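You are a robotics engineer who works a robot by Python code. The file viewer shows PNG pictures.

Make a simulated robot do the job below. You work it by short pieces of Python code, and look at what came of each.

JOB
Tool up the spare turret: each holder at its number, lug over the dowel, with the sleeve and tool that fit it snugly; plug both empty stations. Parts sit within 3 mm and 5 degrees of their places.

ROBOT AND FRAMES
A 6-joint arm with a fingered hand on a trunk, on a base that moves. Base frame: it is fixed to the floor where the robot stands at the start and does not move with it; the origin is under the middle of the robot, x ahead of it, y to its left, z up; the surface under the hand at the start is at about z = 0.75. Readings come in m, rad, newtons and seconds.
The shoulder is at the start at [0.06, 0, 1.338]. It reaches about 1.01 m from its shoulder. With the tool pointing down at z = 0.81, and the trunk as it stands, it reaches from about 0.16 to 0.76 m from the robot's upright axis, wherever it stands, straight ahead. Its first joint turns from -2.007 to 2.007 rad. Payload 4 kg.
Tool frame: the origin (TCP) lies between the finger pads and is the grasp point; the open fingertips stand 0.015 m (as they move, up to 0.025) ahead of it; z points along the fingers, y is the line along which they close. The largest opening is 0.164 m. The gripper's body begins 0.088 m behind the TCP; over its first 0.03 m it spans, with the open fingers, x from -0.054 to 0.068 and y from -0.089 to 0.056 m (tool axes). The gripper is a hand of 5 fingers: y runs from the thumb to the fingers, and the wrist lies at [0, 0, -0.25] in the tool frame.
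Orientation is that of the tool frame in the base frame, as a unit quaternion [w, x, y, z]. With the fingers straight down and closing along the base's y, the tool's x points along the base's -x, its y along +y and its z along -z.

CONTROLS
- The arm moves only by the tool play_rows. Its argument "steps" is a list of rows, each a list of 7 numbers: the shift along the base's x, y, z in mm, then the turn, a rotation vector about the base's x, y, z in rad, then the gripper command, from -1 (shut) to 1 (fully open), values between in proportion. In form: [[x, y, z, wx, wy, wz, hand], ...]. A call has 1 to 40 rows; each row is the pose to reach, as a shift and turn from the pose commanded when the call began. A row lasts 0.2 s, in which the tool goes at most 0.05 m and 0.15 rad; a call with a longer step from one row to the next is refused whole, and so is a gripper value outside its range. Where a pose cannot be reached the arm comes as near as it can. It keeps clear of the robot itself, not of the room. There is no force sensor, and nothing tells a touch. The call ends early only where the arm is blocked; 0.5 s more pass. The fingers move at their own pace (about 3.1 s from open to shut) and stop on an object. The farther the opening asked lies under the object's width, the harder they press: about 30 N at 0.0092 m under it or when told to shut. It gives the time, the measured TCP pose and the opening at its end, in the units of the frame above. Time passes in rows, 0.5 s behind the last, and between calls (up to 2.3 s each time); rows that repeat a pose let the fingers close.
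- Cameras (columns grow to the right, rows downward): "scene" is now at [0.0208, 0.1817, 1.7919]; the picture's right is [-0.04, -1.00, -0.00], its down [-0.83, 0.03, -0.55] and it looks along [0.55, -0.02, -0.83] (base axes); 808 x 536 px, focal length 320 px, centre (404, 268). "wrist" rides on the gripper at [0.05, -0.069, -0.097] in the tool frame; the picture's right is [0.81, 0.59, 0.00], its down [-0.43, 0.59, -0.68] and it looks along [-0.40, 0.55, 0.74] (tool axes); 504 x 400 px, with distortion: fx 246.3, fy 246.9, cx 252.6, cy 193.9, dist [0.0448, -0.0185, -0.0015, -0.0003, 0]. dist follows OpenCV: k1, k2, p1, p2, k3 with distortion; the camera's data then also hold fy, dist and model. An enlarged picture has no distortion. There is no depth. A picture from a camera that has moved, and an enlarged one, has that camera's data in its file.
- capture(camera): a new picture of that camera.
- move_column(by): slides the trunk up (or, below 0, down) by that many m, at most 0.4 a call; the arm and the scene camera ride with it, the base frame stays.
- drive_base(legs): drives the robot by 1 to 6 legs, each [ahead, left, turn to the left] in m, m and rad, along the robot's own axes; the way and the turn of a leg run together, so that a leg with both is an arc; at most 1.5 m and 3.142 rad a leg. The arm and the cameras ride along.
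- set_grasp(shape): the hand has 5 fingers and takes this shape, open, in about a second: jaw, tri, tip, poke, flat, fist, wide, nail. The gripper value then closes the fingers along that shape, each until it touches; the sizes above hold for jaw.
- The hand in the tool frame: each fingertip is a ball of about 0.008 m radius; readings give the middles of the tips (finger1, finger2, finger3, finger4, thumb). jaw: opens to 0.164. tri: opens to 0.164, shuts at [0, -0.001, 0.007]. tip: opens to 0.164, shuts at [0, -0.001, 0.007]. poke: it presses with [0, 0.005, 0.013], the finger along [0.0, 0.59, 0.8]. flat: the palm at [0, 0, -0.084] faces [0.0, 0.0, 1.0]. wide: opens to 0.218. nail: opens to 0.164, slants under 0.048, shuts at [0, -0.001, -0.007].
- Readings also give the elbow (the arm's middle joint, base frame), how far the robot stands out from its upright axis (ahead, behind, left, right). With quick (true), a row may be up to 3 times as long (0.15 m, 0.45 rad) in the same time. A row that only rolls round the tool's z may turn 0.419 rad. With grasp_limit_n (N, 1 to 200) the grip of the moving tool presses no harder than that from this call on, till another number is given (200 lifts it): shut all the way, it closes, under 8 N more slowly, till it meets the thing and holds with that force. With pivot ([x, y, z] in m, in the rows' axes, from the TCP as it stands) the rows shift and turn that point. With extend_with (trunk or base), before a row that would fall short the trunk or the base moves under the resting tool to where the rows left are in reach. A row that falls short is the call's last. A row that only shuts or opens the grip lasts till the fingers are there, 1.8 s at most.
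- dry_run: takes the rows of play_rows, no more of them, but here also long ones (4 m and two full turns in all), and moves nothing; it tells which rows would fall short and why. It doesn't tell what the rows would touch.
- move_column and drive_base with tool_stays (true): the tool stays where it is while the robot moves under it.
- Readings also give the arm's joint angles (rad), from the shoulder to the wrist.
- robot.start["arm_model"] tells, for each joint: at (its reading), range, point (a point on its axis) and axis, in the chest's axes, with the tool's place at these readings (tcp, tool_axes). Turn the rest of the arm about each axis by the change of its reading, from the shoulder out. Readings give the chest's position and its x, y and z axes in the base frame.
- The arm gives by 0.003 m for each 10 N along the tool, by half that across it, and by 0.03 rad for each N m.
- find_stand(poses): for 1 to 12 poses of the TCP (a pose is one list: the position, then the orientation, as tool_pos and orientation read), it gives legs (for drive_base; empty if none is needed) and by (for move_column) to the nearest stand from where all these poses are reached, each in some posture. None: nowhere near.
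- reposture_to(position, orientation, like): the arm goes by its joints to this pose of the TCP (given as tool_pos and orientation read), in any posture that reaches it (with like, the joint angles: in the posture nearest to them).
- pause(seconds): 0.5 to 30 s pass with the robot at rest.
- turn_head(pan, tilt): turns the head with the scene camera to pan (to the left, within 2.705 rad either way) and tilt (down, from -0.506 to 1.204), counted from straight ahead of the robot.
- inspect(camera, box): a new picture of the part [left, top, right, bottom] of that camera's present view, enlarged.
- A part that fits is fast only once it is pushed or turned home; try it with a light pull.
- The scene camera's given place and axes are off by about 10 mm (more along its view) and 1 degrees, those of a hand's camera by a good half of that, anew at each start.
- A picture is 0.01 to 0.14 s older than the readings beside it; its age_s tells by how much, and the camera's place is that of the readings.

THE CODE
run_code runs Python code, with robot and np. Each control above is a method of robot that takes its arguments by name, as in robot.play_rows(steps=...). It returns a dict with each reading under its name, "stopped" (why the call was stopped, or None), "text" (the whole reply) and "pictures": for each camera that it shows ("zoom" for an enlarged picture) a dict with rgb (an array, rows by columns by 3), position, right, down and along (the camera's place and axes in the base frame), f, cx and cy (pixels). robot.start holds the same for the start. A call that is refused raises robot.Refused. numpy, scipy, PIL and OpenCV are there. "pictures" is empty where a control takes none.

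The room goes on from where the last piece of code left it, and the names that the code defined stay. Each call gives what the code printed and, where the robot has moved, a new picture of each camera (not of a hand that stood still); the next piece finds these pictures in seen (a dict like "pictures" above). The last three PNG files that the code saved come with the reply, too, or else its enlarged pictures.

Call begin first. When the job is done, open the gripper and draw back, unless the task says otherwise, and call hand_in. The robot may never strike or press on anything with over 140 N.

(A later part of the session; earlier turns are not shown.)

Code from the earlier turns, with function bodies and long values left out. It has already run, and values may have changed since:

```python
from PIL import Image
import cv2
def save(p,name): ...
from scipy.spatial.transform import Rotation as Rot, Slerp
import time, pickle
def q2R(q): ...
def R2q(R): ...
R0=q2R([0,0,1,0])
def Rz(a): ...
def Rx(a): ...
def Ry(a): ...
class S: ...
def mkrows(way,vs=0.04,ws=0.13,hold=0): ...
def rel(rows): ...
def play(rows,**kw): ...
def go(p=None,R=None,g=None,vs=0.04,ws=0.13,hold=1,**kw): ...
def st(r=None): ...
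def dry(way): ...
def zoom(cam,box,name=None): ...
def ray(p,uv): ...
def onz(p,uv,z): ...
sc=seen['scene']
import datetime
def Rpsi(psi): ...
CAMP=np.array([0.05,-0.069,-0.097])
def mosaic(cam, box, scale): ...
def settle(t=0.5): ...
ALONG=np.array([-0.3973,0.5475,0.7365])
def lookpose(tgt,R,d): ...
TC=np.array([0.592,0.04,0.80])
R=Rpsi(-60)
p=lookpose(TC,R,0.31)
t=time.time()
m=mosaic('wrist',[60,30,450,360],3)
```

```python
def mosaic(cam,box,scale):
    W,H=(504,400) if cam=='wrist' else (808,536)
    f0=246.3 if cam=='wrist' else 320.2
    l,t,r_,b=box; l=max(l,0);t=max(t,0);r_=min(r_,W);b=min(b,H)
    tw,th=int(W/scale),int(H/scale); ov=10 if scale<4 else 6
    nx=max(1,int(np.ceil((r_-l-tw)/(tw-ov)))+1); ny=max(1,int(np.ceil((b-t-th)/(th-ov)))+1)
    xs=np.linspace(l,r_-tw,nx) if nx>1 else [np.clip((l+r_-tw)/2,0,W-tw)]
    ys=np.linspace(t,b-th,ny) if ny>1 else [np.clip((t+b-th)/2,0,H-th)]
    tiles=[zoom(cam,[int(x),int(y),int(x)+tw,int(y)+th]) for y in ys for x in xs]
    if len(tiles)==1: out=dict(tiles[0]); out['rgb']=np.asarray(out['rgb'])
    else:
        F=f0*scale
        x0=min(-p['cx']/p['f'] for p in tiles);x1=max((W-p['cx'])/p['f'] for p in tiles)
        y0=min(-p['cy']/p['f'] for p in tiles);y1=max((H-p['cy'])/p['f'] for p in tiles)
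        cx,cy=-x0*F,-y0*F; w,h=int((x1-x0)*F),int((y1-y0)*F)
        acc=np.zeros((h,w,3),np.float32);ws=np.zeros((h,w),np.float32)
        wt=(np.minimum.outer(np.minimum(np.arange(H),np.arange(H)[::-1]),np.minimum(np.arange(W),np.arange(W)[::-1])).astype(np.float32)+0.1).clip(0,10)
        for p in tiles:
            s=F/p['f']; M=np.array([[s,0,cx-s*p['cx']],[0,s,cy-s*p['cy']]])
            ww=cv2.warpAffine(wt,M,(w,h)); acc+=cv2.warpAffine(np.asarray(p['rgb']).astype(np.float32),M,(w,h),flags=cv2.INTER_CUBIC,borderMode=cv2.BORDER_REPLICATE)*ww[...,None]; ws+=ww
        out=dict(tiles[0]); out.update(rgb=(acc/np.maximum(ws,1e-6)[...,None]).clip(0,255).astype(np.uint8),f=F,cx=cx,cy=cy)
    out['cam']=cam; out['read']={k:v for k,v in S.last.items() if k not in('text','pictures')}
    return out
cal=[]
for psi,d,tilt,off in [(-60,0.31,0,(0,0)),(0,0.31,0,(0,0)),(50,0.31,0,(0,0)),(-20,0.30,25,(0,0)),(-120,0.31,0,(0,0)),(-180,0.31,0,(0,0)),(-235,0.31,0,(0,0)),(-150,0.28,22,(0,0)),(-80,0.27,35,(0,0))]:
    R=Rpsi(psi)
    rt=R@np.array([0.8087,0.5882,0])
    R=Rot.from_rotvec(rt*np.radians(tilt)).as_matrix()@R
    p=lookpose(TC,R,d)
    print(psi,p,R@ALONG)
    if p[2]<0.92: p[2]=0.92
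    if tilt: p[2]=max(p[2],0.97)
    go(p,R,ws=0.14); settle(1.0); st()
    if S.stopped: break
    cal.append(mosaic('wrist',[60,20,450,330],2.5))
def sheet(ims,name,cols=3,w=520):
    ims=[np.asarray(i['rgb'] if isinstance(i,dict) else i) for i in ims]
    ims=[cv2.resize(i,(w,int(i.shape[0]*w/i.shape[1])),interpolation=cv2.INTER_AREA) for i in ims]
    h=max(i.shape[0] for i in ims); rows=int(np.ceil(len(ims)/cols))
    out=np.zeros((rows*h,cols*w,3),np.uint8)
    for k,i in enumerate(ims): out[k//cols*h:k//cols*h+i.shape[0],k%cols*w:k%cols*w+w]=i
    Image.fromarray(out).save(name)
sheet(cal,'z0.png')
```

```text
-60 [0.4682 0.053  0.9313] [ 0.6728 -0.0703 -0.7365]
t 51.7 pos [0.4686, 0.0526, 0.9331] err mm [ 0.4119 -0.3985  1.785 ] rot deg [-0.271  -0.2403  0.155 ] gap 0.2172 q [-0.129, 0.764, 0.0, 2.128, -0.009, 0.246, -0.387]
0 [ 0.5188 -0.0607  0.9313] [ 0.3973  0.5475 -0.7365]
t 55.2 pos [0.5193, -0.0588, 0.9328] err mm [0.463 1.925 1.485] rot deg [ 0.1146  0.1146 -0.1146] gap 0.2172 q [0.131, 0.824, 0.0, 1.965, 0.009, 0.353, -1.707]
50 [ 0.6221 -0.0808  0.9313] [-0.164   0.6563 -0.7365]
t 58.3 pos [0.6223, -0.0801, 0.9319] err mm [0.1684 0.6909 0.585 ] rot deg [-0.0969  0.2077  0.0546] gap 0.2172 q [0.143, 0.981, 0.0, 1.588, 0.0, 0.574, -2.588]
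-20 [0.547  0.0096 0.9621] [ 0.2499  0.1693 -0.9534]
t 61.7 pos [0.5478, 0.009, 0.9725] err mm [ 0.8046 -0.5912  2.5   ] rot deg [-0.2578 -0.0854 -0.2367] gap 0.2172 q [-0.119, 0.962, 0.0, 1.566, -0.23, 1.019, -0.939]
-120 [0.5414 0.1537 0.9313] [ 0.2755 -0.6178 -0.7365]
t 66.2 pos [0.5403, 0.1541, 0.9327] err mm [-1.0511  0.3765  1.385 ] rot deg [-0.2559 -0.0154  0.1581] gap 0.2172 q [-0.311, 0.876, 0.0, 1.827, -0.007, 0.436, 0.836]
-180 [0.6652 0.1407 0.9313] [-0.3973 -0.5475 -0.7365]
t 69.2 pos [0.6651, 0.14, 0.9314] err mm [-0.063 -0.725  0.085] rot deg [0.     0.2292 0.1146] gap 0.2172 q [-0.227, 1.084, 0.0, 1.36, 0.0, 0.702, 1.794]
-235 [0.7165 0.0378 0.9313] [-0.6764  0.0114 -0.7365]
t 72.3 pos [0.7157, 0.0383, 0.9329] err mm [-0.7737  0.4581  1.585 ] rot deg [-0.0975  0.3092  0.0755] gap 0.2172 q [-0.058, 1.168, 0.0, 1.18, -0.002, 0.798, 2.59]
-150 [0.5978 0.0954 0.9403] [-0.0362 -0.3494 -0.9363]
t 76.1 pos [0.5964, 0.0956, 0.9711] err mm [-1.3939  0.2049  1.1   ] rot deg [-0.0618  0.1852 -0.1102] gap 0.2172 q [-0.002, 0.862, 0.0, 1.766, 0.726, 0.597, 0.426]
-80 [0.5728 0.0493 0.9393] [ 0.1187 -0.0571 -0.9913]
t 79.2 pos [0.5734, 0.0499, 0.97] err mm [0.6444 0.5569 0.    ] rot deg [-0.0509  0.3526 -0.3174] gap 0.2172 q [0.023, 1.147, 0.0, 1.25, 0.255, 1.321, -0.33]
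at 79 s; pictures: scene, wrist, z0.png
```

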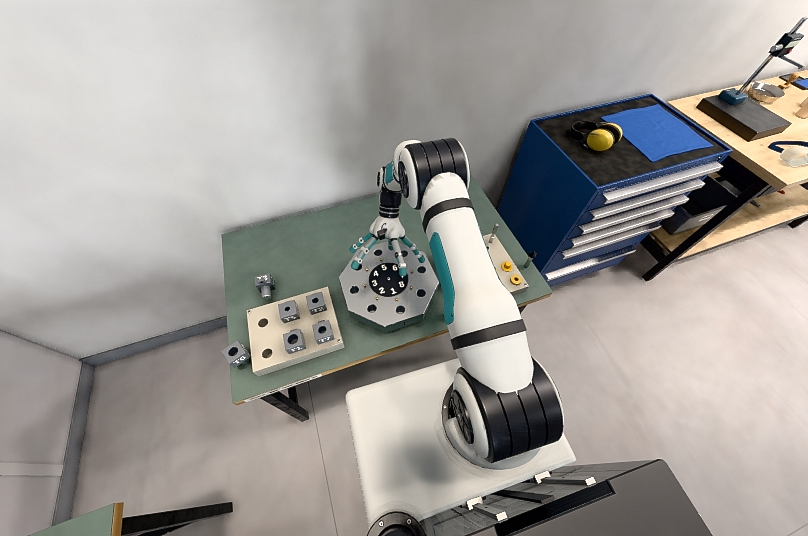

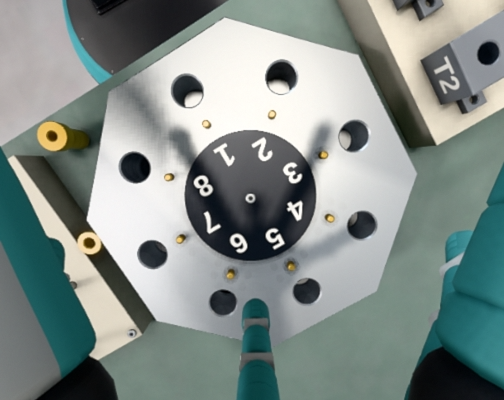

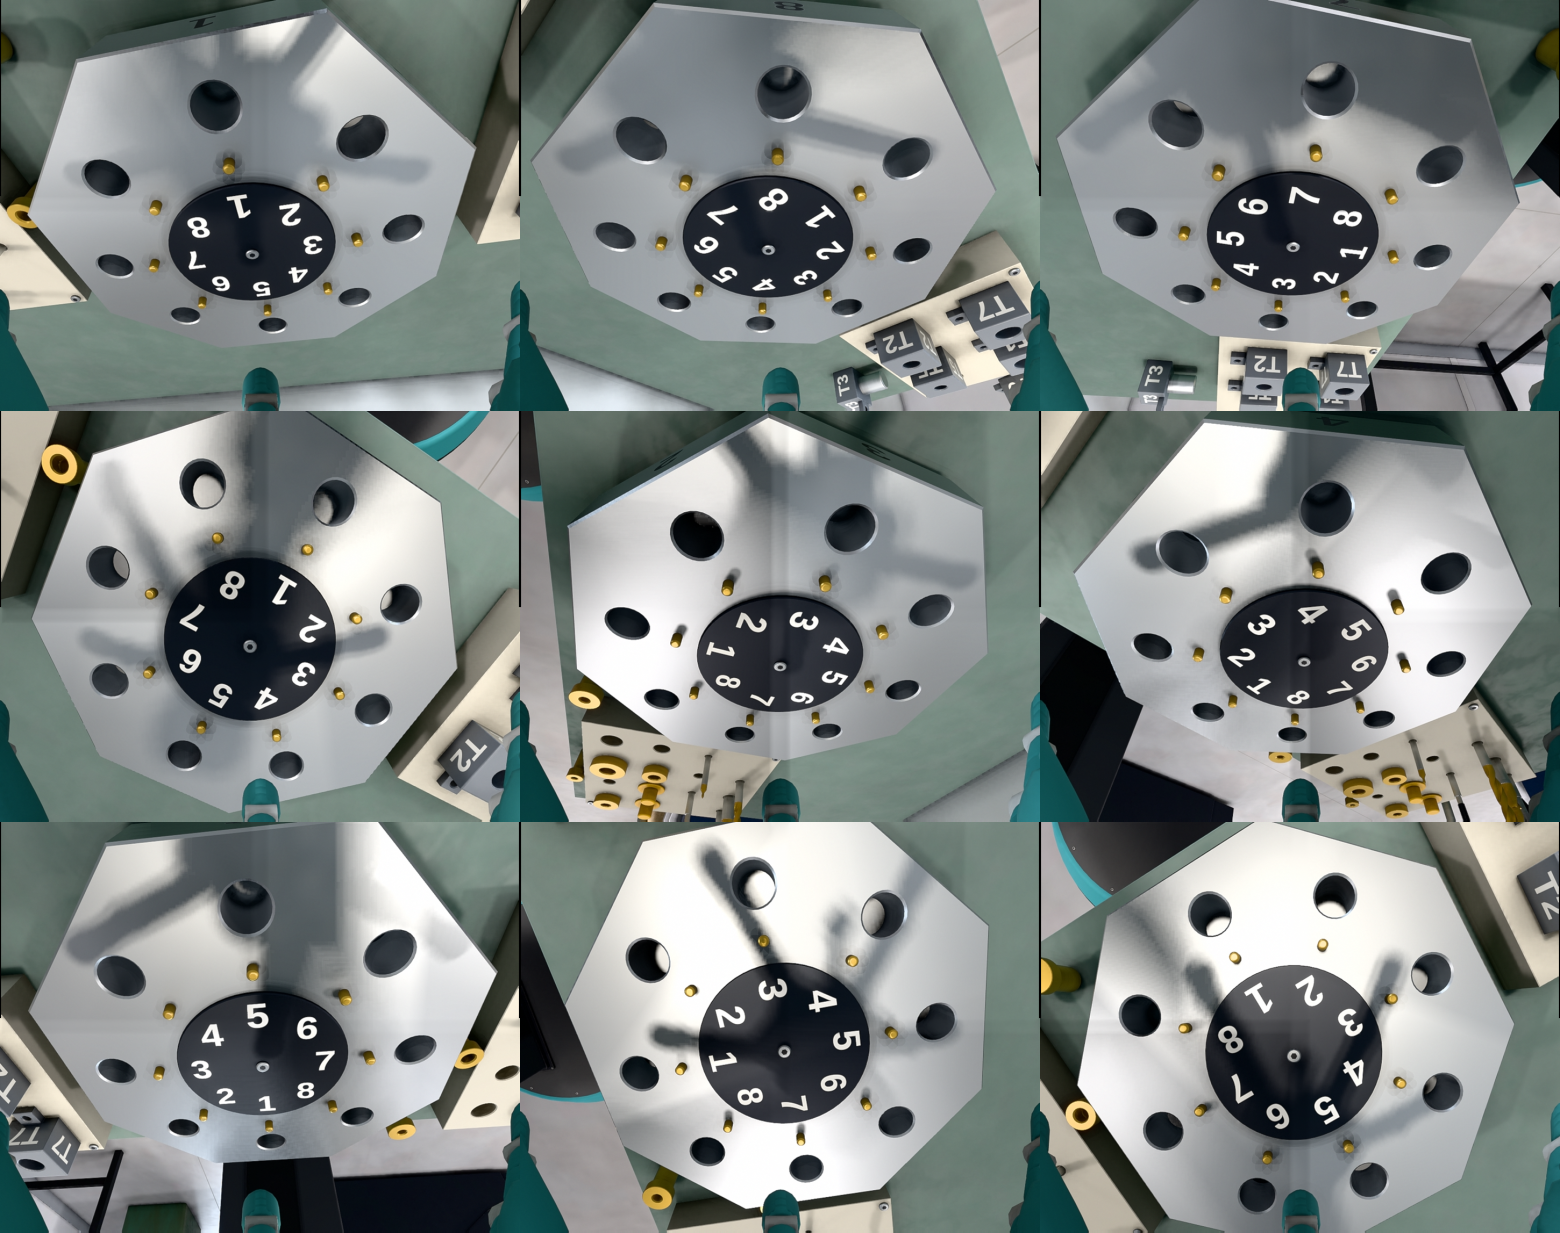

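```python
from scipy.optimize import least_squares
from scipy.ndimage import map_coordinates, gaussian_filter
CAL={'wrist':np.zeros(6),'scene':np.zeros(6)}
def campose(p,d=None):
    Rc=np.array([p['right'],p['down'],p['along']],float).T
    U,_,V=np.linalg.svd(Rc); Rc=U@V
    C=np.array(p['position'],float)
    if d is None: d=CAL[p.get('cam','wrist')]
    C=C+Rc@d[:3]; Rc=Rc@Rot.from_rotvec(d[3:6]).as_matrix()
    if 'fix' in p:
        C=C+p['fix'][:3]; Rc=Rot.from_rotvec(p['fix'][3:6]).as_matrix()@Rc
    return C,Rc
def proj(p,X,pose=None):
    C,Rc=pose or campose(p)
    Y=(np.atleast_2d(X)-C)@Rc
    return np.stack([p['cx']+p['f']*Y[:,0]/Y[:,2],p['cy']+p['f']*Y[:,1]/Y[:,2]],1)
def ray(p,uv):
    C,Rc=campose(p); d=Rc@np.array([(uv[0]-p['cx'])/p['f'],(uv[1]-p['cy'])/p['f'],1]); return C,d/np.linalg.norm(d)
def tri(obs):
    A=np.zeros((3,3));b=np.zeros(3)
    for p,uv in obs:
        o,d=ray(p,uv);M=np.eye(3)-np.outer(d,d);A+=M;b+=M@o
    X=np.linalg.solve(A,b)
    return X,[float(np.linalg.norm(proj(p,X)[0]-uv)) for p,uv in obs]
picks=[{1:(215,105),2:(362,136),3:(403,228),4:(354,297),5:(272,325),6:(185,315),7:(115,266),8:(106,177)},
{8:(784,92),1:(907,158),2:(911,250),3:(847,307),4:(760,323),5:(674,301),6:(615,236),7:(641,139)},
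{7:(1330,89),8:(1440,165),1:(1432,257),2:(1360,309),3:(1273,321),4:(1188,294),5:(1135,222),6:(1176,123)},
{8:(202,483),1:(334,502),2:(401,603),3:(373,710),4:(286,765),5:(184,755),6:(110,679),7:(108,567)},
{2:(697,535),3:(851,527),4:(932,610),5:(903,690),6:(826,731),7:(739,734),8:(661,699),1:(627,623)},
{4:(1327,508),5:(1446,572),6:(1446,664),7:(1379,719),8:(1292,734),1:(1208,712),2:(1152,647),3:(1183,553)},
{5:(247,907),6:(390,952),7:(415,1049),8:(357,1116),1:(271,1141),2:(184,1128),3:(117,1071),4:(121,976)},
{3:(753,883),4:(884,914),5:(936,1021),6:(896,1122),7:(806,1168),8:(707,1151),1:(640,1072),2:(648,960)},
{1:(1210,914),2:(1335,896),3:(1432,974),4:(1442,1092),5:(1369,1180),6:(1257,1195),7:(1163,1131),8:(1140,1015)}]
obs=[]
for k,pk in enumerate(picks):
    s=cal[k]['rgb'].shape[1]/520
    for n,(u,v) in pk.items(): obs.append((k,n,np.array([(u-k%3*520)*s,(v-k//3*411)*s])))
def stn(T,n,r=None):
    a=T[3]-np.radians(45)*(n-1); r=T[4] if r is None else r
    return np.array([T[0]+r*np.cos(a),T[1]+r*np.sin(a),T[2]])
def res(x):
    ps=[campose(c,x[:6]) for c in cal]
    return np.concatenate([proj(cal[k],stn(x[6:],n),ps[k])[0]-uv for k,n,uv in obs])
s=least_squares(res,np.r_[np.zeros(6),0.592,0.04,0.8,np.pi,0.1],x_scale=0.001)
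print(s.x[:3]*1000,np.degrees(s.x[3:6]),s.x[6:],np.degrees(s.x[9]),s.fun.std()); print(s.fun.reshape(9,8,2).mean(1))
CAL['wrist']=s.x[:6].copy(); TUR=s.x[6:].copy()
```

```text
[-0.97    2.2968 14.7418] [0.0307 0.1727 1.1444] [0.5966 0.0359 0.8221 3.1968 0.1245] 183.1604313910181 1.7756551345840543
[[-0.0351  1.8984]
 [ 0.3131 -1.1293]
 [ 1.0003  1.8989]
 [-0.0959 -0.2006]
 [ 1.408  -0.4098]
 [-1.316  -3.7182]
 [ 0.0358 -0.1721]
 [ 0.4922  2.5775]
 [-1.6122 -0.9829]]
at 79 s; pictures: none, as the robot has not moved
```

```python
def gray(p,ch=None):
    key='g' if ch is None else 'g'+ch
    if key not in p:
        a=np.asarray(p['rgb']).astype(np.float32)
        if ch is None: g=a.mean(2)
        elif ch=='y': g=(a[...,0]+a[...,1])/2-a[...,2]
        p[key]=gaussian_filter(g,0.7)
    return p[key]
def basis(ax):
    ax=np.array(ax,float);ax/=np.linalg.norm(ax)
    u=np.array([1.,0,0]) if abs(ax[0])<0.9 else np.array([0,1.,0])
    u=u-ax*(u@ax);u/=np.linalg.norm(u); return u,np.cross(ax,u),ax
def circ(c,r,n=60,ax=(0,0,1),a=None):
    u,v,_=basis(ax); a=np.linspace(0,2*np.pi,n,endpoint=False) if a is None else a
    return np.array(c)+r*(np.outer(np.cos(a),u)+np.outer(np.sin(a),v))
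def search(p,uv,nr,rng,pol=0,ch=None,minmag=3):
    t=np.arange(-rng,rng+0.01,0.25)
    P=uv[:,None,:]+t[None,:,None]*nr[:,None,:]
    H,W=p['rgb'].shape[:2]
    ok=((P[...,0]>2)&(P[...,0]<W-3)&(P[...,1]>2)&(P[...,1]<H-3)).all(1)
    if ch=='c':
        if 'gc' not in p: p['gc']=gaussian_filter(np.asarray(p['rgb']).astype(np.float32),(0.7,0.7,0))
        G=np.sqrt(sum(np.gradient(map_coordinates(p['gc'][...,k],[P[...,1],P[...,0]],order=1,mode='nearest'),0.25,axis=1)**2 for k in range(3))/3)
    else:
        G=np.gradient(map_coordinates(gray(p,ch),[P[...,1],P[...,0]],order=1,mode='nearest'),0.25,axis=1)
        G=G*pol if pol else np.abs(G)
    G=gaussian_filter(G,(0,2))
    i=G.argmax(1); m=G.max(1)
    ok&=(m>minmag)&(i>1)&(i<len(t)-2)
    return uv+t[i][:,None]*nr,ok
def circ_edges(p,c,r,rng,pol=0,ch=None,n=60,ax=(0,0,1),minmag=3):
    a=np.linspace(0,2*np.pi,n,endpoint=False)
    uv=proj(p,circ(c,r,ax=ax,a=a)); nr=proj(p,circ(c,r,ax=ax,a=a+0.01))-proj(p,circ(c,r,ax=ax,a=a-0.01))
    nr=np.stack([nr[:,1],-nr[:,0]],1); nr/=np.linalg.norm(nr,axis=1)[:,None]
    nr*=np.sign(((uv-proj(p,c))*nr).sum(1))[:,None]
    e,ok=search(p,uv,nr,rng,pol,ch,minmag)
    return a[ok],e[ok],nr[ok]
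def draw(p,curves=(),pts=(),name=None,crop=None,k=1):
    im=np.ascontiguousarray(np.asarray(p['rgb']).astype(np.uint8)).copy()
    if k!=1: im=cv2.resize(im,None,fx=k,fy=k,interpolation=cv2.INTER_CUBIC)
    f=lambda uv:((np.array(uv)+0.5)*k-0.5)
    for X in curves:
        uv=f(proj(p,X))
        if np.abs(uv).max()<2e4: cv2.polylines(im,[np.round(uv*16).astype(np.int32)],True,(255,0,0),1,cv2.LINE_AA,4)
    for q in pts: cv2.circle(im,tuple(int(v) for v in np.round(f(q)*16)),12,(0,255,0),-1,cv2.LINE_AA,4)
    if crop is not None: im=im[max(0,int(crop[1]*k)):int(crop[3]*k),max(0,int(crop[0]*k)):int(crop[2]*k)]
    if name: Image.fromarray(im).save(name)
    return im
# per-view pose from the hole edges
rh=0.0128
for k,c in enumerate(cal):
    c.pop('fix',None)
    def r1(x):
        c['fix']=x; ps=campose(c); return np.concatenate([proj(c,stn(TUR,n),ps)[0]-uv for kk,n,uv in obs if kk==k])
    c['fix']=least_squares(r1,np.zeros(6),x_scale=0.001).x
E=[]
for k,c in enumerate(cal):
    E.append([(n,)+circ_edges(c,stn(TUR,n),rh,5,pol=1) for n in range(1,9)])
draw(cal[0],[circ(stn(TUR,n),rh) for n in range(1,9)],np.concatenate([e[2] for e in E[0]]),'z0.png',k=1.5)
draw(cal[8],[circ(stn(TUR,n),rh) for n in range(1,9)],np.concatenate([e[2] for e in E[8]]),'z1.png',k=1.5)
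```

```text
at 79 s; pictures: z0.png, z1.png
```

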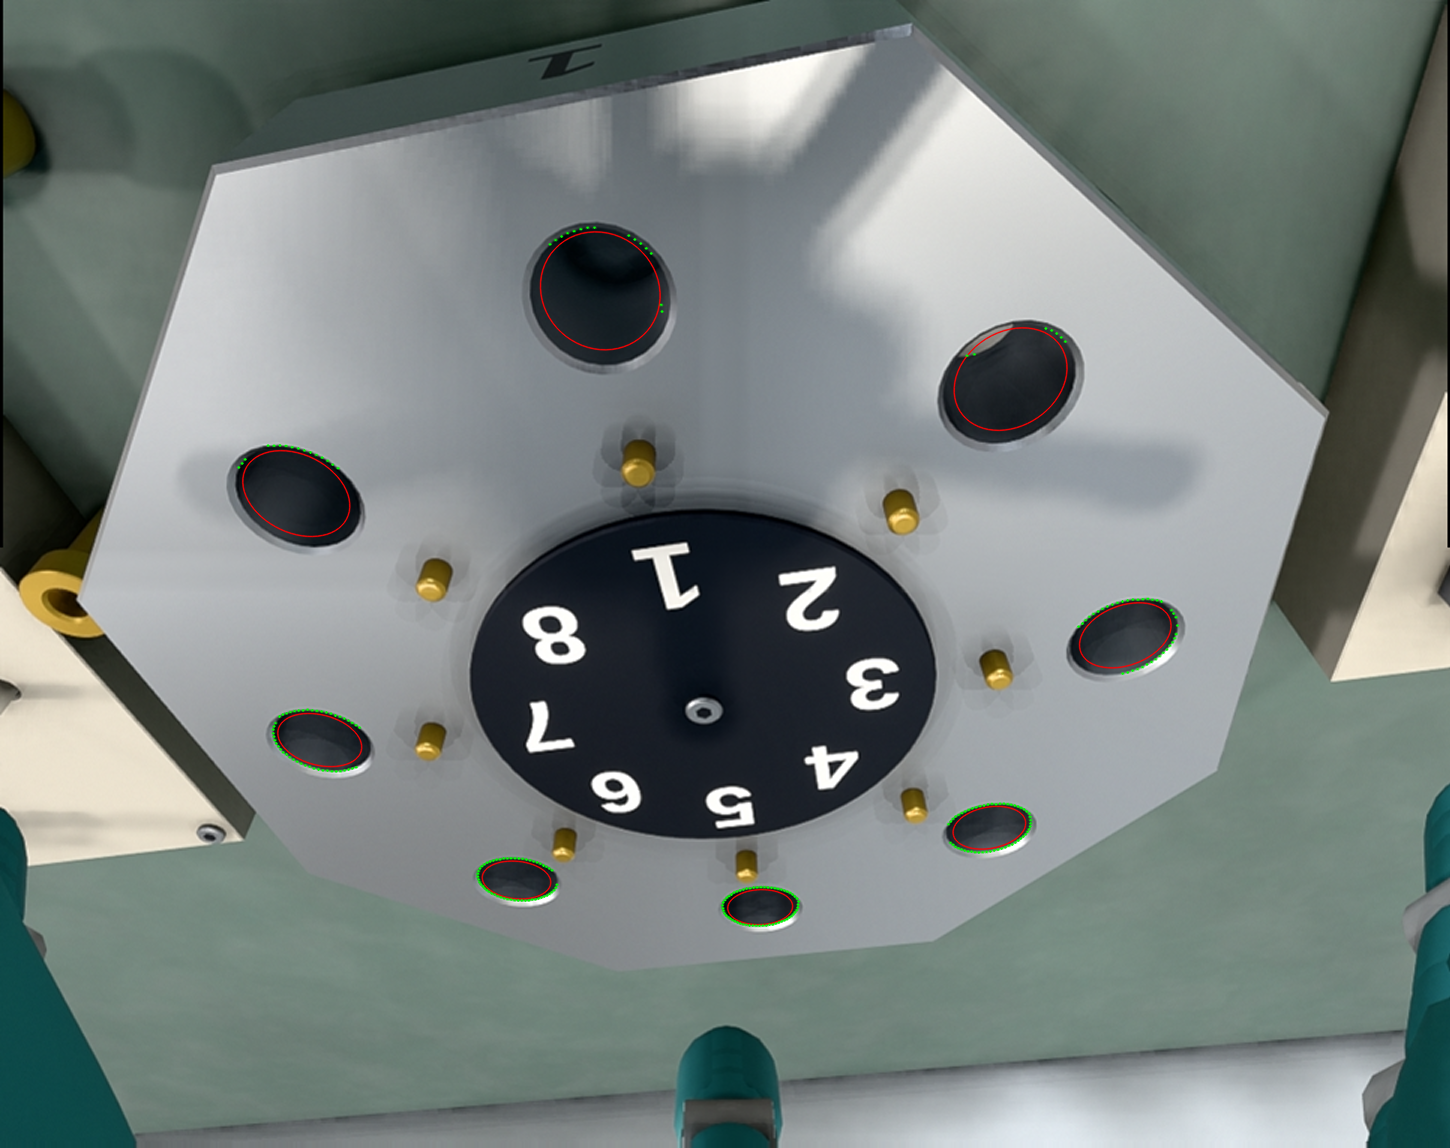

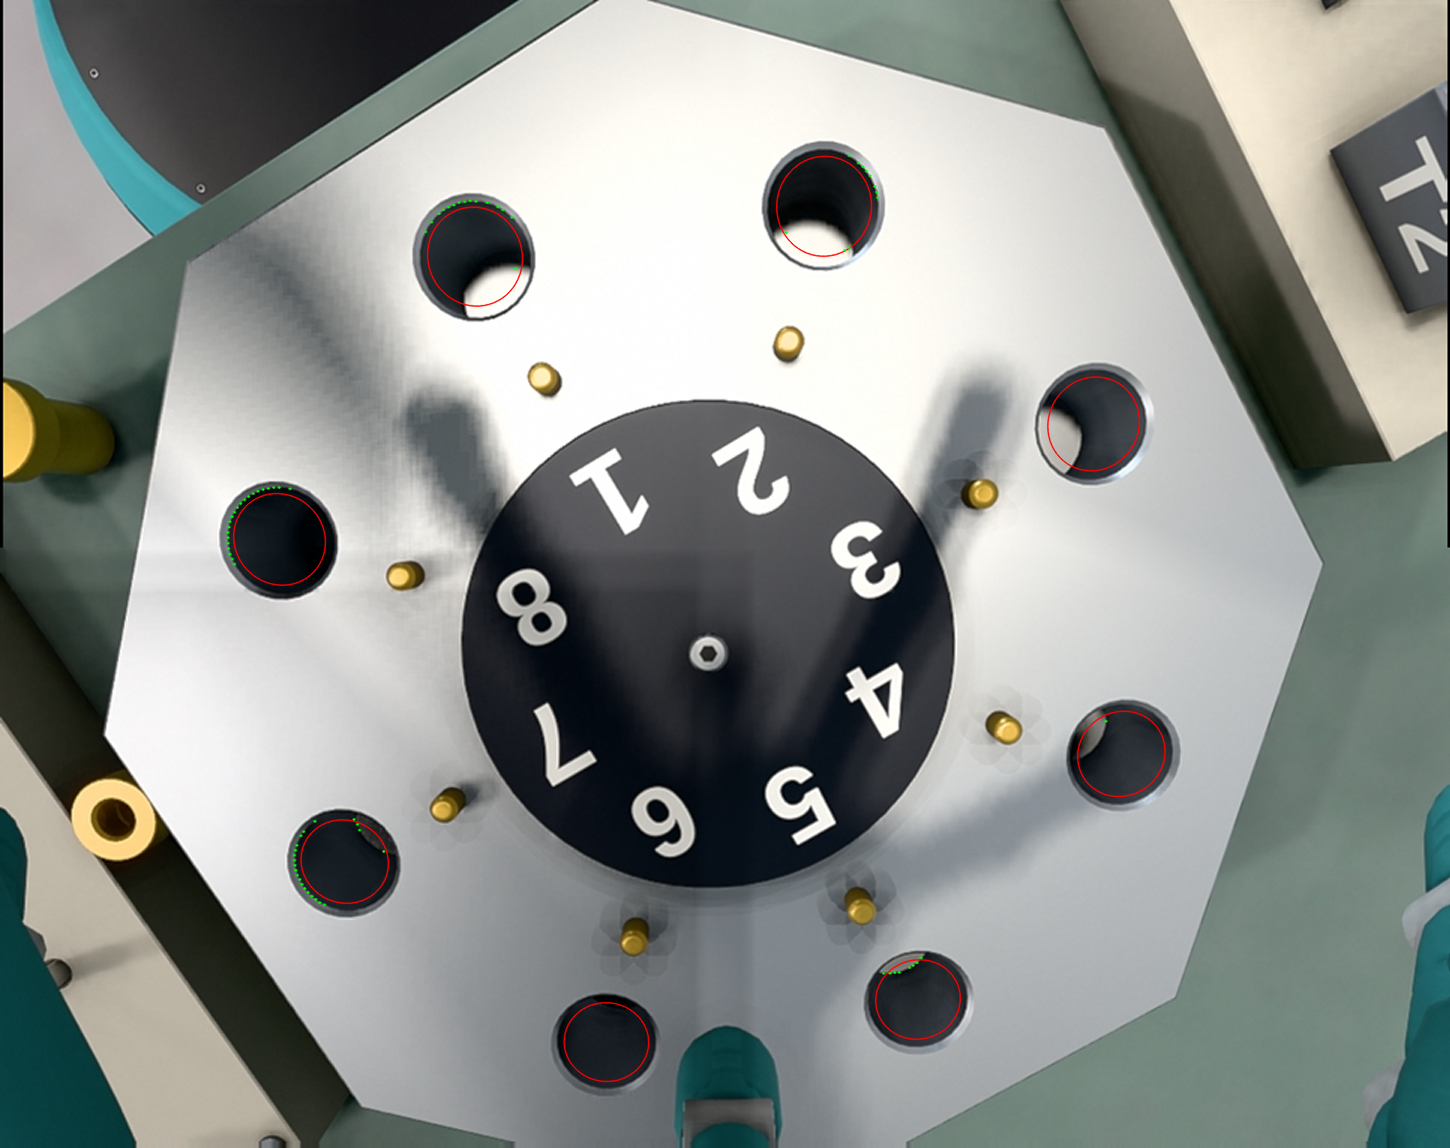

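```python
def hole_edges(p,c,ri,ch_,rng,n=72,minw=1.5,chn=None,minmag=3):
    # c: centre at the top surface; inner edge at depth ch_
    a=np.linspace(0,2*np.pi,n,endpoint=False); ci=np.array(c)-[0,0,ch_]
    A,e,nr=circ_edges(p,ci,ri,rng,pol=1,n=n,ch=chn,minmag=minmag)
    if len(A)==0: return A,e,nr
    w=((proj(p,circ(c,ri+ch_,a=A))-proj(p,circ(ci,ri,a=A)))*nr).sum(1)
    ok=w>minw
    return A[ok],e[ok],nr[ok]
def rect(p,z,x0,x1,y0,y1,s=0.0002):
    # top view: up = +x, left = +y
    xs=np.arange(x1,x0,-s);ys=np.arange(y1,y0,-s)
    X,Y=np.meshgrid(xs,ys,indexing='ij')
    uv=proj(p,np.stack([X.ravel(),Y.ravel(),np.full(X.size,z)],1)).reshape(X.shape+(2,)).astype(np.float32)
    return cv2.remap(np.asarray(p['rgb']).astype(np.uint8),uv[...,0],uv[...,1],cv2.INTER_CUBIC)
def numerals(p,T,z):
    im=rect(p,z,T[0]-0.066,T[0]+0.066,T[1]-0.066,T[1]+0.066).mean(2)
    out={}
    I,J=np.mgrid[:im.shape[0],:im.shape[1]]; X=T[0]+0.066-I*0.0002; Y=T[1]+0.066-J*0.0002
    for n in range(1,9):
        c=stn(T,n,0.048); m=(np.hypot(X-c[0],Y-c[1])<0.018)&(np.hypot(X-T[0],Y-T[1])<0.064)
        lo,hi=np.percentile(im[m],[30,92]); w=m&(im>(lo+hi)/2)
        out[n]=proj(p,[X[w].mean(),Y[w].mean(),z])[0]
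    return out
ri,chf=0.0152,0.0012
T=TUR.copy(); T[4]=0.125
NUM=None
for it in range(3):
    E=[[(n,)+hole_edges(c,stn(T,n),ri,chf,4 if it==0 else 2.5) for n in range(1,9)] for c in cal]
    NM=[numerals(c,T,T[2]+0.002) for c in cal]
    if NUM is None: NUM=np.array([tri([(c,nm[n]) for c,nm in zip(cal,NM)])[0] for n in range(1,9)])
    def res(x):
        Tt=np.r_[x[:4],x[4]]; r=[]; num=np.c_[x[7:23].reshape(8,2),np.full(8,x[6])]
        for k,c in enumerate(cal):
            c['fix']=x[30+6*k:36+6*k]; ps=campose(c,x[24:30]); q=dict(c); q['f']=c['f']*(1+x[23])
            for n,A,e,nr in E[k]:
                if len(A): r.append(((proj(q,circ(stn(Tt,n)-[0,0,chf],x[5],a=A),ps)-e)*nr).sum(1)/1.0)
            r.append((proj(q,num,ps)-np.array([NM[k][n] for n in range(1,9)])).ravel()/0.3)
            r.append(c['fix'][:3]/0.0005); r.append(c['fix'][3:]/0.002)
        r.append([x[23]/0.00001])
        return np.concatenate(r)
    x0=np.r_[T,ri,NUM[:,2].mean(),NUM[:,:2].ravel(),0,CAL['wrist'],np.concatenate([c['fix'] for c in cal])]
    s=least_squares(res,x0,x_scale=0.001,loss='soft_l1',f_scale=1.0); x=s.x; res(x)
    T=x[:5].copy(); ri=x[5]; NUM=np.c_[x[7:23].reshape(8,2),np.full(8,x[6])]; CAL['wrist']=x[24:30].copy()
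    print(T,np.degrees(T[3]),ri,x[6],x[23],x[24:27]*1000,np.degrees(x[27:30]),np.median(np.abs(s.fun)))
F=x[30:].reshape(-1,6); print(np.c_[F[:,:3]*1000,np.degrees(F[:,3:])])
TUR=T.copy()
draw(cal[0],[circ(stn(TUR,n)-[0,0,chf],ri) for n in range(1,9)]+[circ(stn(TUR,n),ri+chf) for n in range(1,9)],[],'z0.png',k=1.5)
```

```text
[0.5959 0.0369 0.8199 3.2024 0.1137] 183.48569178547834 0.01411513130933891 0.8246125120665074 -6.144550857009322e-07 [-1.2853  1.0034 40.4712] [0.0005 0.3117 0.8728] 0.47371254484980596
[0.5956 0.037  0.8191 3.2027 0.1056] 183.50039208037393 0.013105406134045117 0.8233579352061667 -4.655693428903286e-07 [-1.1394  1.1279 58.7837] [0.0076 0.3007 0.8659] 0.36492959353160803
[0.5955 0.0371 0.8182 3.2022 0.1044] 183.47123799983808 0.01293053630857157 0.8215747657398144 -2.601802321336301e-07 [-1.0183  0.7031 62.1616] [0.0165 0.2642 0.8926] 0.370851155518204
[[ 0.6509 -0.1657  0.0658  0.0205  0.0113  0.0456]
 [-0.337  -0.2795 -0.2904  0.0448  0.015   0.0601]
 [-0.3116  1.3606  0.6097  0.0042  0.0487 -0.0063]
 [ 0.1235 -0.3475  1.1353  0.1228  0.1715  0.0004]
 [ 0.0862  0.3399 -0.642  -0.0857  0.0482  0.12  ]
 [-0.0929  1.1157 -1.5054 -0.0368  0.0825 -0.1151]
 [-0.2247 -0.1993 -0.6283 -0.0164  0.0945 -0.1642]
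 [ 0.1346 -0.3381  0.1206  0.2272  0.0574  0.0076]
 [ 0.1114 -0.0552  1.9726 -0.0283  0.2751  0.0087]]
at 79 s; pictures: z0.png
```

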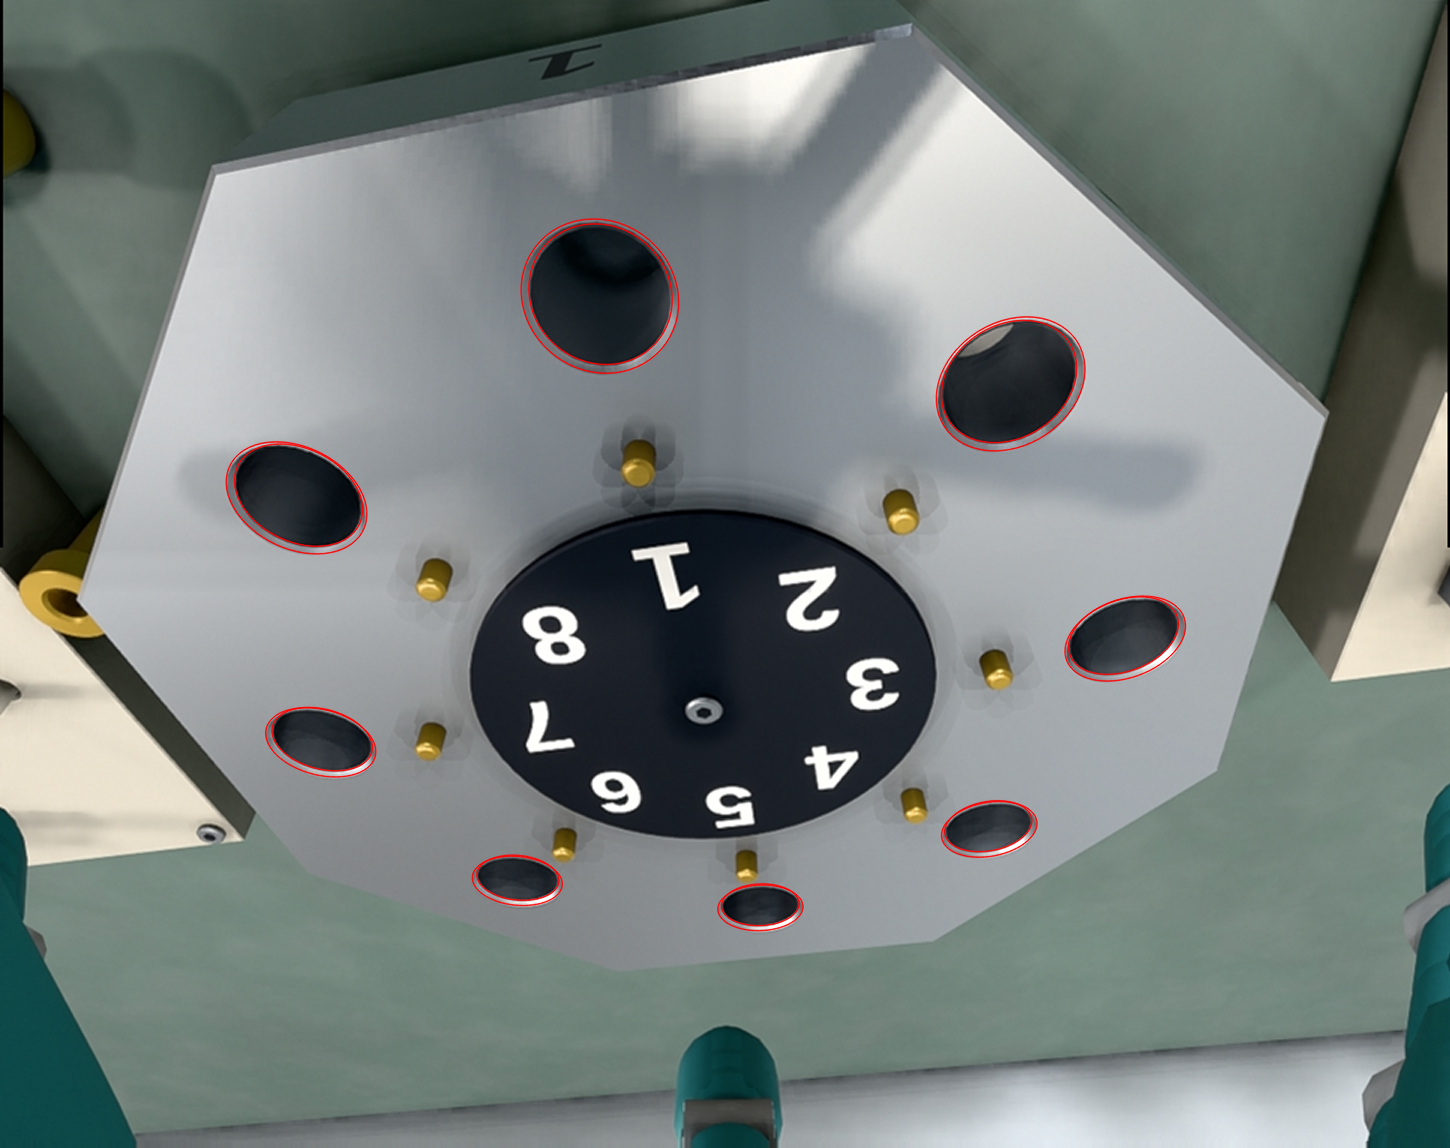

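```python
def Rtilt(psi,tilt):
    R=Rpsi(psi); rt=R@np.array([0.8087,0.5882,0]); return Rot.from_rotvec(rt*np.radians(tilt)).as_matrix()@R
for psi,tilt,p in [(-80,35,(0.573,0.05,1.08)),(-60,25,(0.55,0.16,1.0)),(-60,25,(0.55,-0.08,1.0)),(-60,0,(0.55,0.04,1.03)),(-60,0,(0.38,0.04,0.98)),(-60,0,(0.52,0.04,0.92)),(-150,0,(0.60,0.22,1.02)),(-150,0,(0.60,0.08,0.95))]:
    go(p,Rtilt(psi,tilt),ws=0.14); settle(1.0); st()
    if S.stopped: break
    m=mosaic('wrist',[40,0,470,330],2.5); cal.append(m)
CAL['wrist']=np.array([-0.001,0.001,0.005,0,0.004,0.015])
Tn=TUR.copy(); Tn[4]=0.128
sheet([draw(c,[circ(stn(Tn,n),0.0158) for n in range(1,9)]) for c in cal[9:]],'z0.png')
```

```text
t 81.3 pos [0.5695, 0.0515, 1.0688] err mm [ -3.5   1.5 -11.2] rot deg [-0.1627 -0.4728 -0.415 ] gap 0.2172 q [0.019, 0.937, 0.0, 1.361, 0.25, 1.405, -0.302]
t 83.4 pos [0.5498, 0.1593, 0.9884] err mm [ -0.2  -0.7 -11.6] rot deg [ 0.1705 -0.3553 -0.1029] gap 0.2172 q [-0.243, 0.993, 0.0, 1.438, 0.164, 1.122, -0.384]
t 86.3 pos [0.5488, -0.0791, 0.9879] err mm [ -1.2   0.9 -12.1] rot deg [ 0.1705 -0.3553 -0.1029] gap 0.2172 q [0.155, 0.969, 0.0, 1.492, -0.017, 1.112, -0.668]
t 88.7 pos [0.5477, 0.0397, 1.0167] err mm [ -2.3  -0.3 -13.3] rot deg [ 0.0266 -0.4125  0.0978] gap 0.2172 q [-0.08, 0.649, 0.0, 1.953, 0.005, 0.531, -0.447]
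t 91.1 pos [0.3784, 0.0411, 0.9686] err mm [ -1.6   1.1 -11.4] rot deg [ 0.0266 -0.4123 -0.0015] gap 0.2172 q [-0.126, 0.567, 0.0, 2.431, 0.016, 0.136, -0.414]
t 93.6 pos [0.5187, 0.0384, 0.9072] err mm [ -1.3  -1.6 -12.8] rot deg [ 0.1831 -0.3704 -0.0015] gap 0.2172 q [-0.08, 0.878, 0.0, 1.957, 0.009, 0.298, -0.45]
t 97.5 pos [0.5995, 0.2207, 1.0075] err mm [ -0.5   0.7 -12.5] rot deg [-0.694  -0.0673  0.2689] gap 0.2172 q [-0.389, 0.843, 0.0, 1.593, -0.016, 0.705, 1.445]
t 99.9 pos [0.5983, 0.0803, 0.938] err mm [ -1.7   0.3 -12. ] rot deg [-0.694  -0.0673  0.2689] gap 0.2172 q [-0.15, 0.922, 0.0, 1.691, -0.021, 0.527, 1.213]
at 100 s; pictures: scene, wrist, z0.png
```

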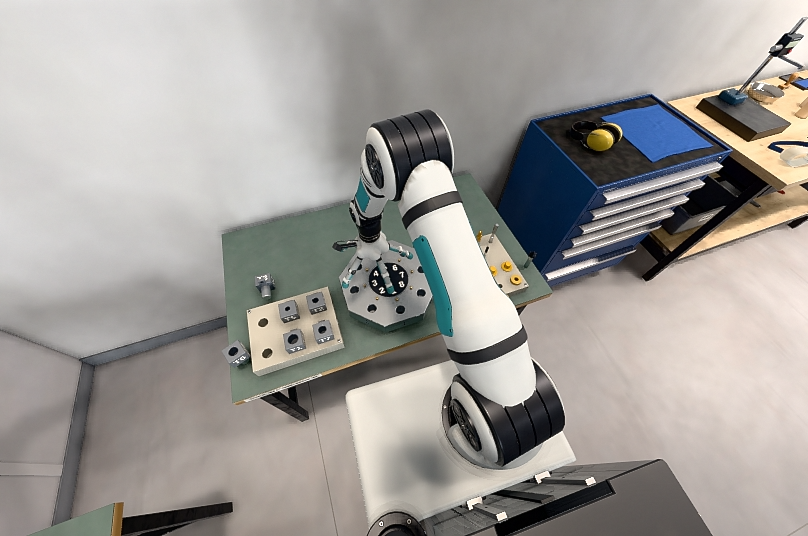

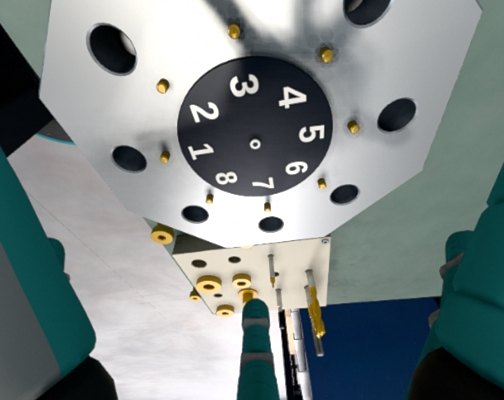

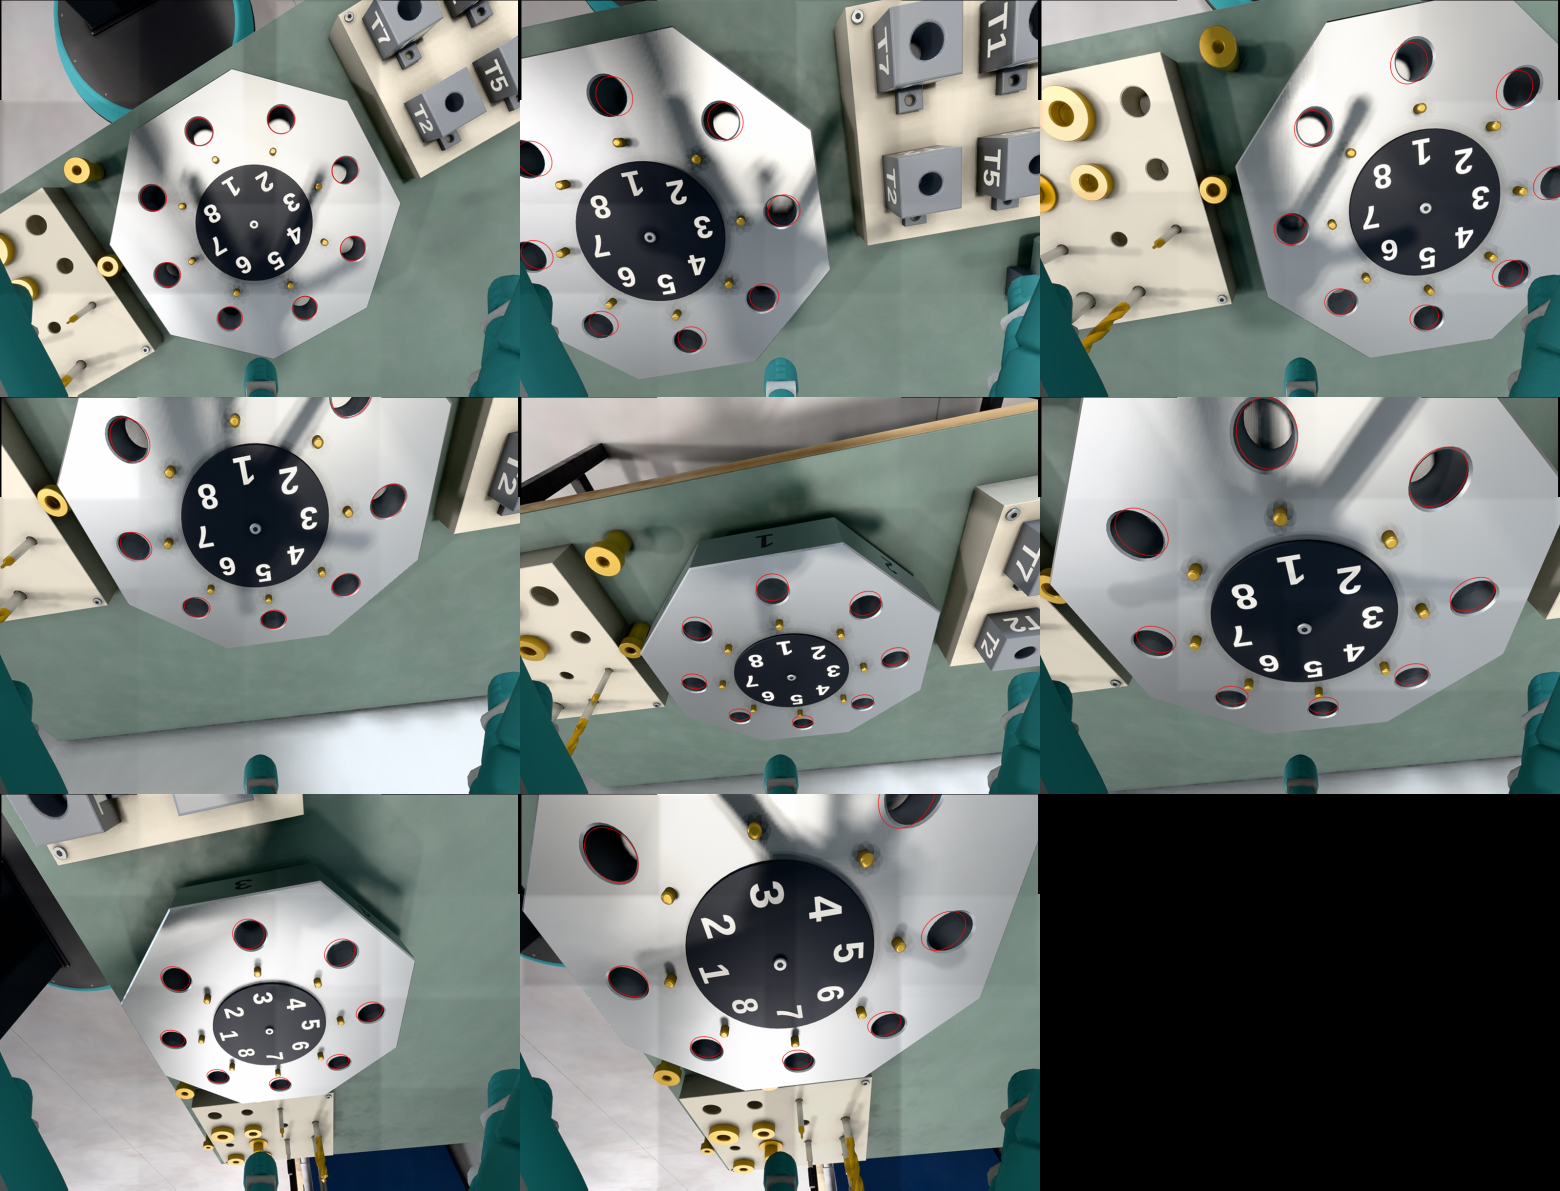

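```python
print(S.last['text'])
picks2=[{1:(199,131),2:(281,119),3:(345,170),4:(353,248),5:(305,308),6:(230,318),7:(167,274),8:(152,198)},
{1:(607,95),2:(721,121),3:(781,211),4:(762,298),5:(688,340),6:(598,325)},
{1:(1415,60),2:(1521,88),4:(1514,273),5:(1429,318),6:(1342,302),7:(1293,229),8:(1314,128)},
{8:(127,440),7:(134,547),6:(196,608),5:(273,620),4:(346,585),3:(388,502)},
{1:(772,591),2:(866,607),3:(895,659),4:(863,704),5:(803,723),6:(740,717),7:(694,684),8:(697,631)},
{2:(1439,481),3:(1473,598),4:(1412,678),5:(1323,709),6:(1231,699),7:(1154,643),8:(1137,536)},
{3:(250,936),4:(341,954),5:(370,1013),6:(338,1063),7:(280,1085),8:(218,1077),1:(174,1040),2:(176,980)},
{2:(611,852),1:(628,982),8:(707,1049),7:(799,1061),6:(888,1025),5:(949,930)}]
for k,pk in enumerate(picks2):
    s=cal[9+k]['rgb'].shape[1]/520
    for n,(u,v) in pk.items(): obs.append((9+k,n,np.array([(u-k%3*520)*s,(v-k//3*397)*s])))
for c in cal: c.pop('fix',None)
def res(x):
    ps=[campose(c,x[:6]) for c in cal]
    return np.concatenate([proj(cal[k],stn(x[6:],n),ps[k])[0]-uv for k,n,uv in obs])
s=least_squares(res,np.r_[np.zeros(6),0.592,0.04,0.8,np.pi,0.1],x_scale=0.001)
print(s.x[:3]*1000,np.degrees(s.x[3:6]),s.x[6:],np.degrees(s.x[9]),s.fun.std())
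CAL['wrist']=s.x[:6].copy(); T=s.x[6:].copy()
for k,c in enumerate(cal):
    def r1(x):
        c['fix']=x; ps=campose(c); return np.r_[np.concatenate([proj(c,stn(T,n),ps)[0]-uv for kk,n,uv in obs if kk==k]),x[:3]/0.001,x[3:]/0.004]
    c['fix']=least_squares(r1,np.zeros(6),x_scale=0.001).x
ri=0.1238*T[4]; chf=0.0012
NUM=None
def numerals(p,T,z):
    sc=T[4]/0.125; h=0.066*sc
    im=rect(p,z,T[0]-h,T[0]+h,T[1]-h,T[1]+h).mean(2)
    out={}
    I,J=np.mgrid[:im.shape[0],:im.shape[1]]; X=T[0]+h-I*0.0002; Y=T[1]+h-J*0.0002
    for n in range(1,9):
        c=stn(T,n,0.048*sc); m=(np.hypot(X-c[0],Y-c[1])<0.018*sc)&(np.hypot(X-T[0],Y-T[1])<0.064*sc)
        lo,hi=np.percentile(im[m],[30,92]); w=m&(im>(lo+hi)/2)
        out[n]=proj(p,[X[w].mean(),Y[w].mean(),z])[0]
    return out
for it in range(2):
    E=[[(n,)+hole_edges(c,stn(T,n),ri,chf,4 if it==0 else 2.5) for n in range(1,9)] for c in cal]
    NM=[numerals(c,T,T[2]+0.003) for c in cal]
    if NUM is None: NUM=np.array([tri([(c,nm[n]) for c,nm in zip(cal,NM)])[0] for n in range(1,9)])
    def res(x):
        Tt=x[:5]; r=[]; num=np.c_[x[7:23].reshape(8,2),np.full(8,x[6])]
        for k,c in enumerate(cal):
            c['fix']=x[30+6*k:36+6*k]; ps=campose(c,x[24:30]); q=dict(c); q['f']=c['f']*(1+x[23])
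            for n,A,e,nr in E[k]:
                if len(A): r.append(((proj(q,circ(stn(Tt,n)-[0,0,chf],x[5],a=A),ps)-e)*nr).sum(1)/1.0)
            r.append((proj(q,num,ps)-np.array([NM[k][n] for n in range(1,9)])).ravel()/0.3)
            r.append(c['fix'][:3]/0.0007); r.append(c['fix'][3:]/0.002)
        r.append([x[23]/0.01])
        return np.concatenate(r)
    x0=np.r_[T,ri,NUM[:,2].mean(),NUM[:,:2].ravel(),0,CAL['wrist'],np.concatenate([c['fix'] for c in cal])]
    s=least_squares(res,x0,x_scale=0.001,loss='soft_l1',f_scale=1.0,max_nfev=25); x=s.x; res(x)
    T=x[:5].copy(); ri=x[5]; NUM=np.c_[x[7:23].reshape(8,2),np.full(8,x[6])]; CAL['wrist']=x[24:30].copy()
    print(T,np.degrees(T[3]),ri,x[6],x[23],x[24:27]*1000,np.degrees(x[27:30]),np.median(np.abs(s.fun)))
F=x[30:].reshape(-1,6); print(np.c_[F[:,:3]*1000,np.degrees(F[:,3:])])
TUR=T.copy()
```

```text
t: 99.9
tool_pos: [0.5983, 0.0803, 0.938]
orientation: [0.006, 0.965, 0.261, -0.001]
finger_gap: 0.2172
shape: wide
fingertips: [[0.1121, -0.0355, -0.0109], [0.0705, 0.0955, -0.0106], [-0.0685, 0.094, -0.0101], [-0.1103, -0.0356, -0.0113], [0.0003, -0.1174, -0.0127]]
joint angles: [-0.15, 0.922, 0.0, 1.691, -0.021, 0.527, 1.213]
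elbow: [0.3608, 0.0476, 1.5197]
trunk travel left (down, up): [-0.866, 0.124]
robot x, y, heading: [0.0007, -0.0015, 0.0]
stands out: [0.72, 0.308, 0.308, 0.308]
chest position: [0.0028, 0.0024, 1.3371]
chest axes: [[1.0, 0.0, -0.002], [0.0, 1.0, -0.0012], [0.002, 0.0012, 1.0]]
head pan, tilt: [-0.3, 1.0]
[-1.3043  2.4915 12.0965] [-0.0739  0.2325  0.9655] [0.5967 0.036  0.8232 3.2005 0.1251] 183.37365286326278 1.7380486892186513
[0.5965 0.0363 0.8234 3.2012 0.1254] 183.41496348726855 0.01566035569012985 0.8287461458618117 -0.003779672077950204 [-1.0726  2.5319 12.0498] [0.0618 0.2219 0.9297] 0.4769926669194325
[0.5966 0.0363 0.824  3.2014 0.1257] 183.42401393320068 0.01567945762742056 0.8294067670313489 -0.004619406025355 [-1.0786  2.6878 11.3903] [0.0181 0.2381 0.9267] 0.3597540345475469
[[ 0.8324 -0.0758 -0.0763  0.0054 -0.0038  0.0371]
 [ 0.1419 -0.2953 -0.4081  0.0431  0.0552  0.0783]
 [ 0.012   0.9725  0.2504  0.0338  0.047  -0.0159]
 [ 0.0856 -0.6909  1.1812  0.1026  0.1344  0.0254]
 [ 0.0875  0.5887 -0.6773 -0.0793  0.0118  0.1334]
 [ 0.9141  0.7347 -1.6598  0.0239  0.161  -0.1659]
 [ 0.0751 -0.3342 -0.6626  0.0079  0.092  -0.1643]
 [ 0.1649 -1.47    0.7015  0.211   0.0394  0.0007]
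 [ 0.0249  0.3114  1.3214 -0.0229  0.2611 -0.0329]
 [-2.8657  0.2469 -1.7441  0.0711 -0.5943 -0.0669]
 [ 0.5719 -0.0913 -0.5967  0.0591  0.0143 -0.014 ]
 [ 1.0895  0.1395  0.8605 -0.2609  0.0631 -0.0514]
 [-0.4344  0.5063  0.0911  0.0006 -0.0978  0.064 ]
 [-0.5074 -0.2723  0.5908 -0.0279  0.014  -0.0095]
 [-0.1933  0.7973  0.0457 -0.0114  0.0021 -0.0219]
 [-0.6707 -1.4327  2.156   0.2703  0.0594  0.0788]
 [-1.0115 -0.4358 -1.189  -0.0295 -0.021   0.006 ]]
at 100 s; pictures: none, as the robot has not moved
```

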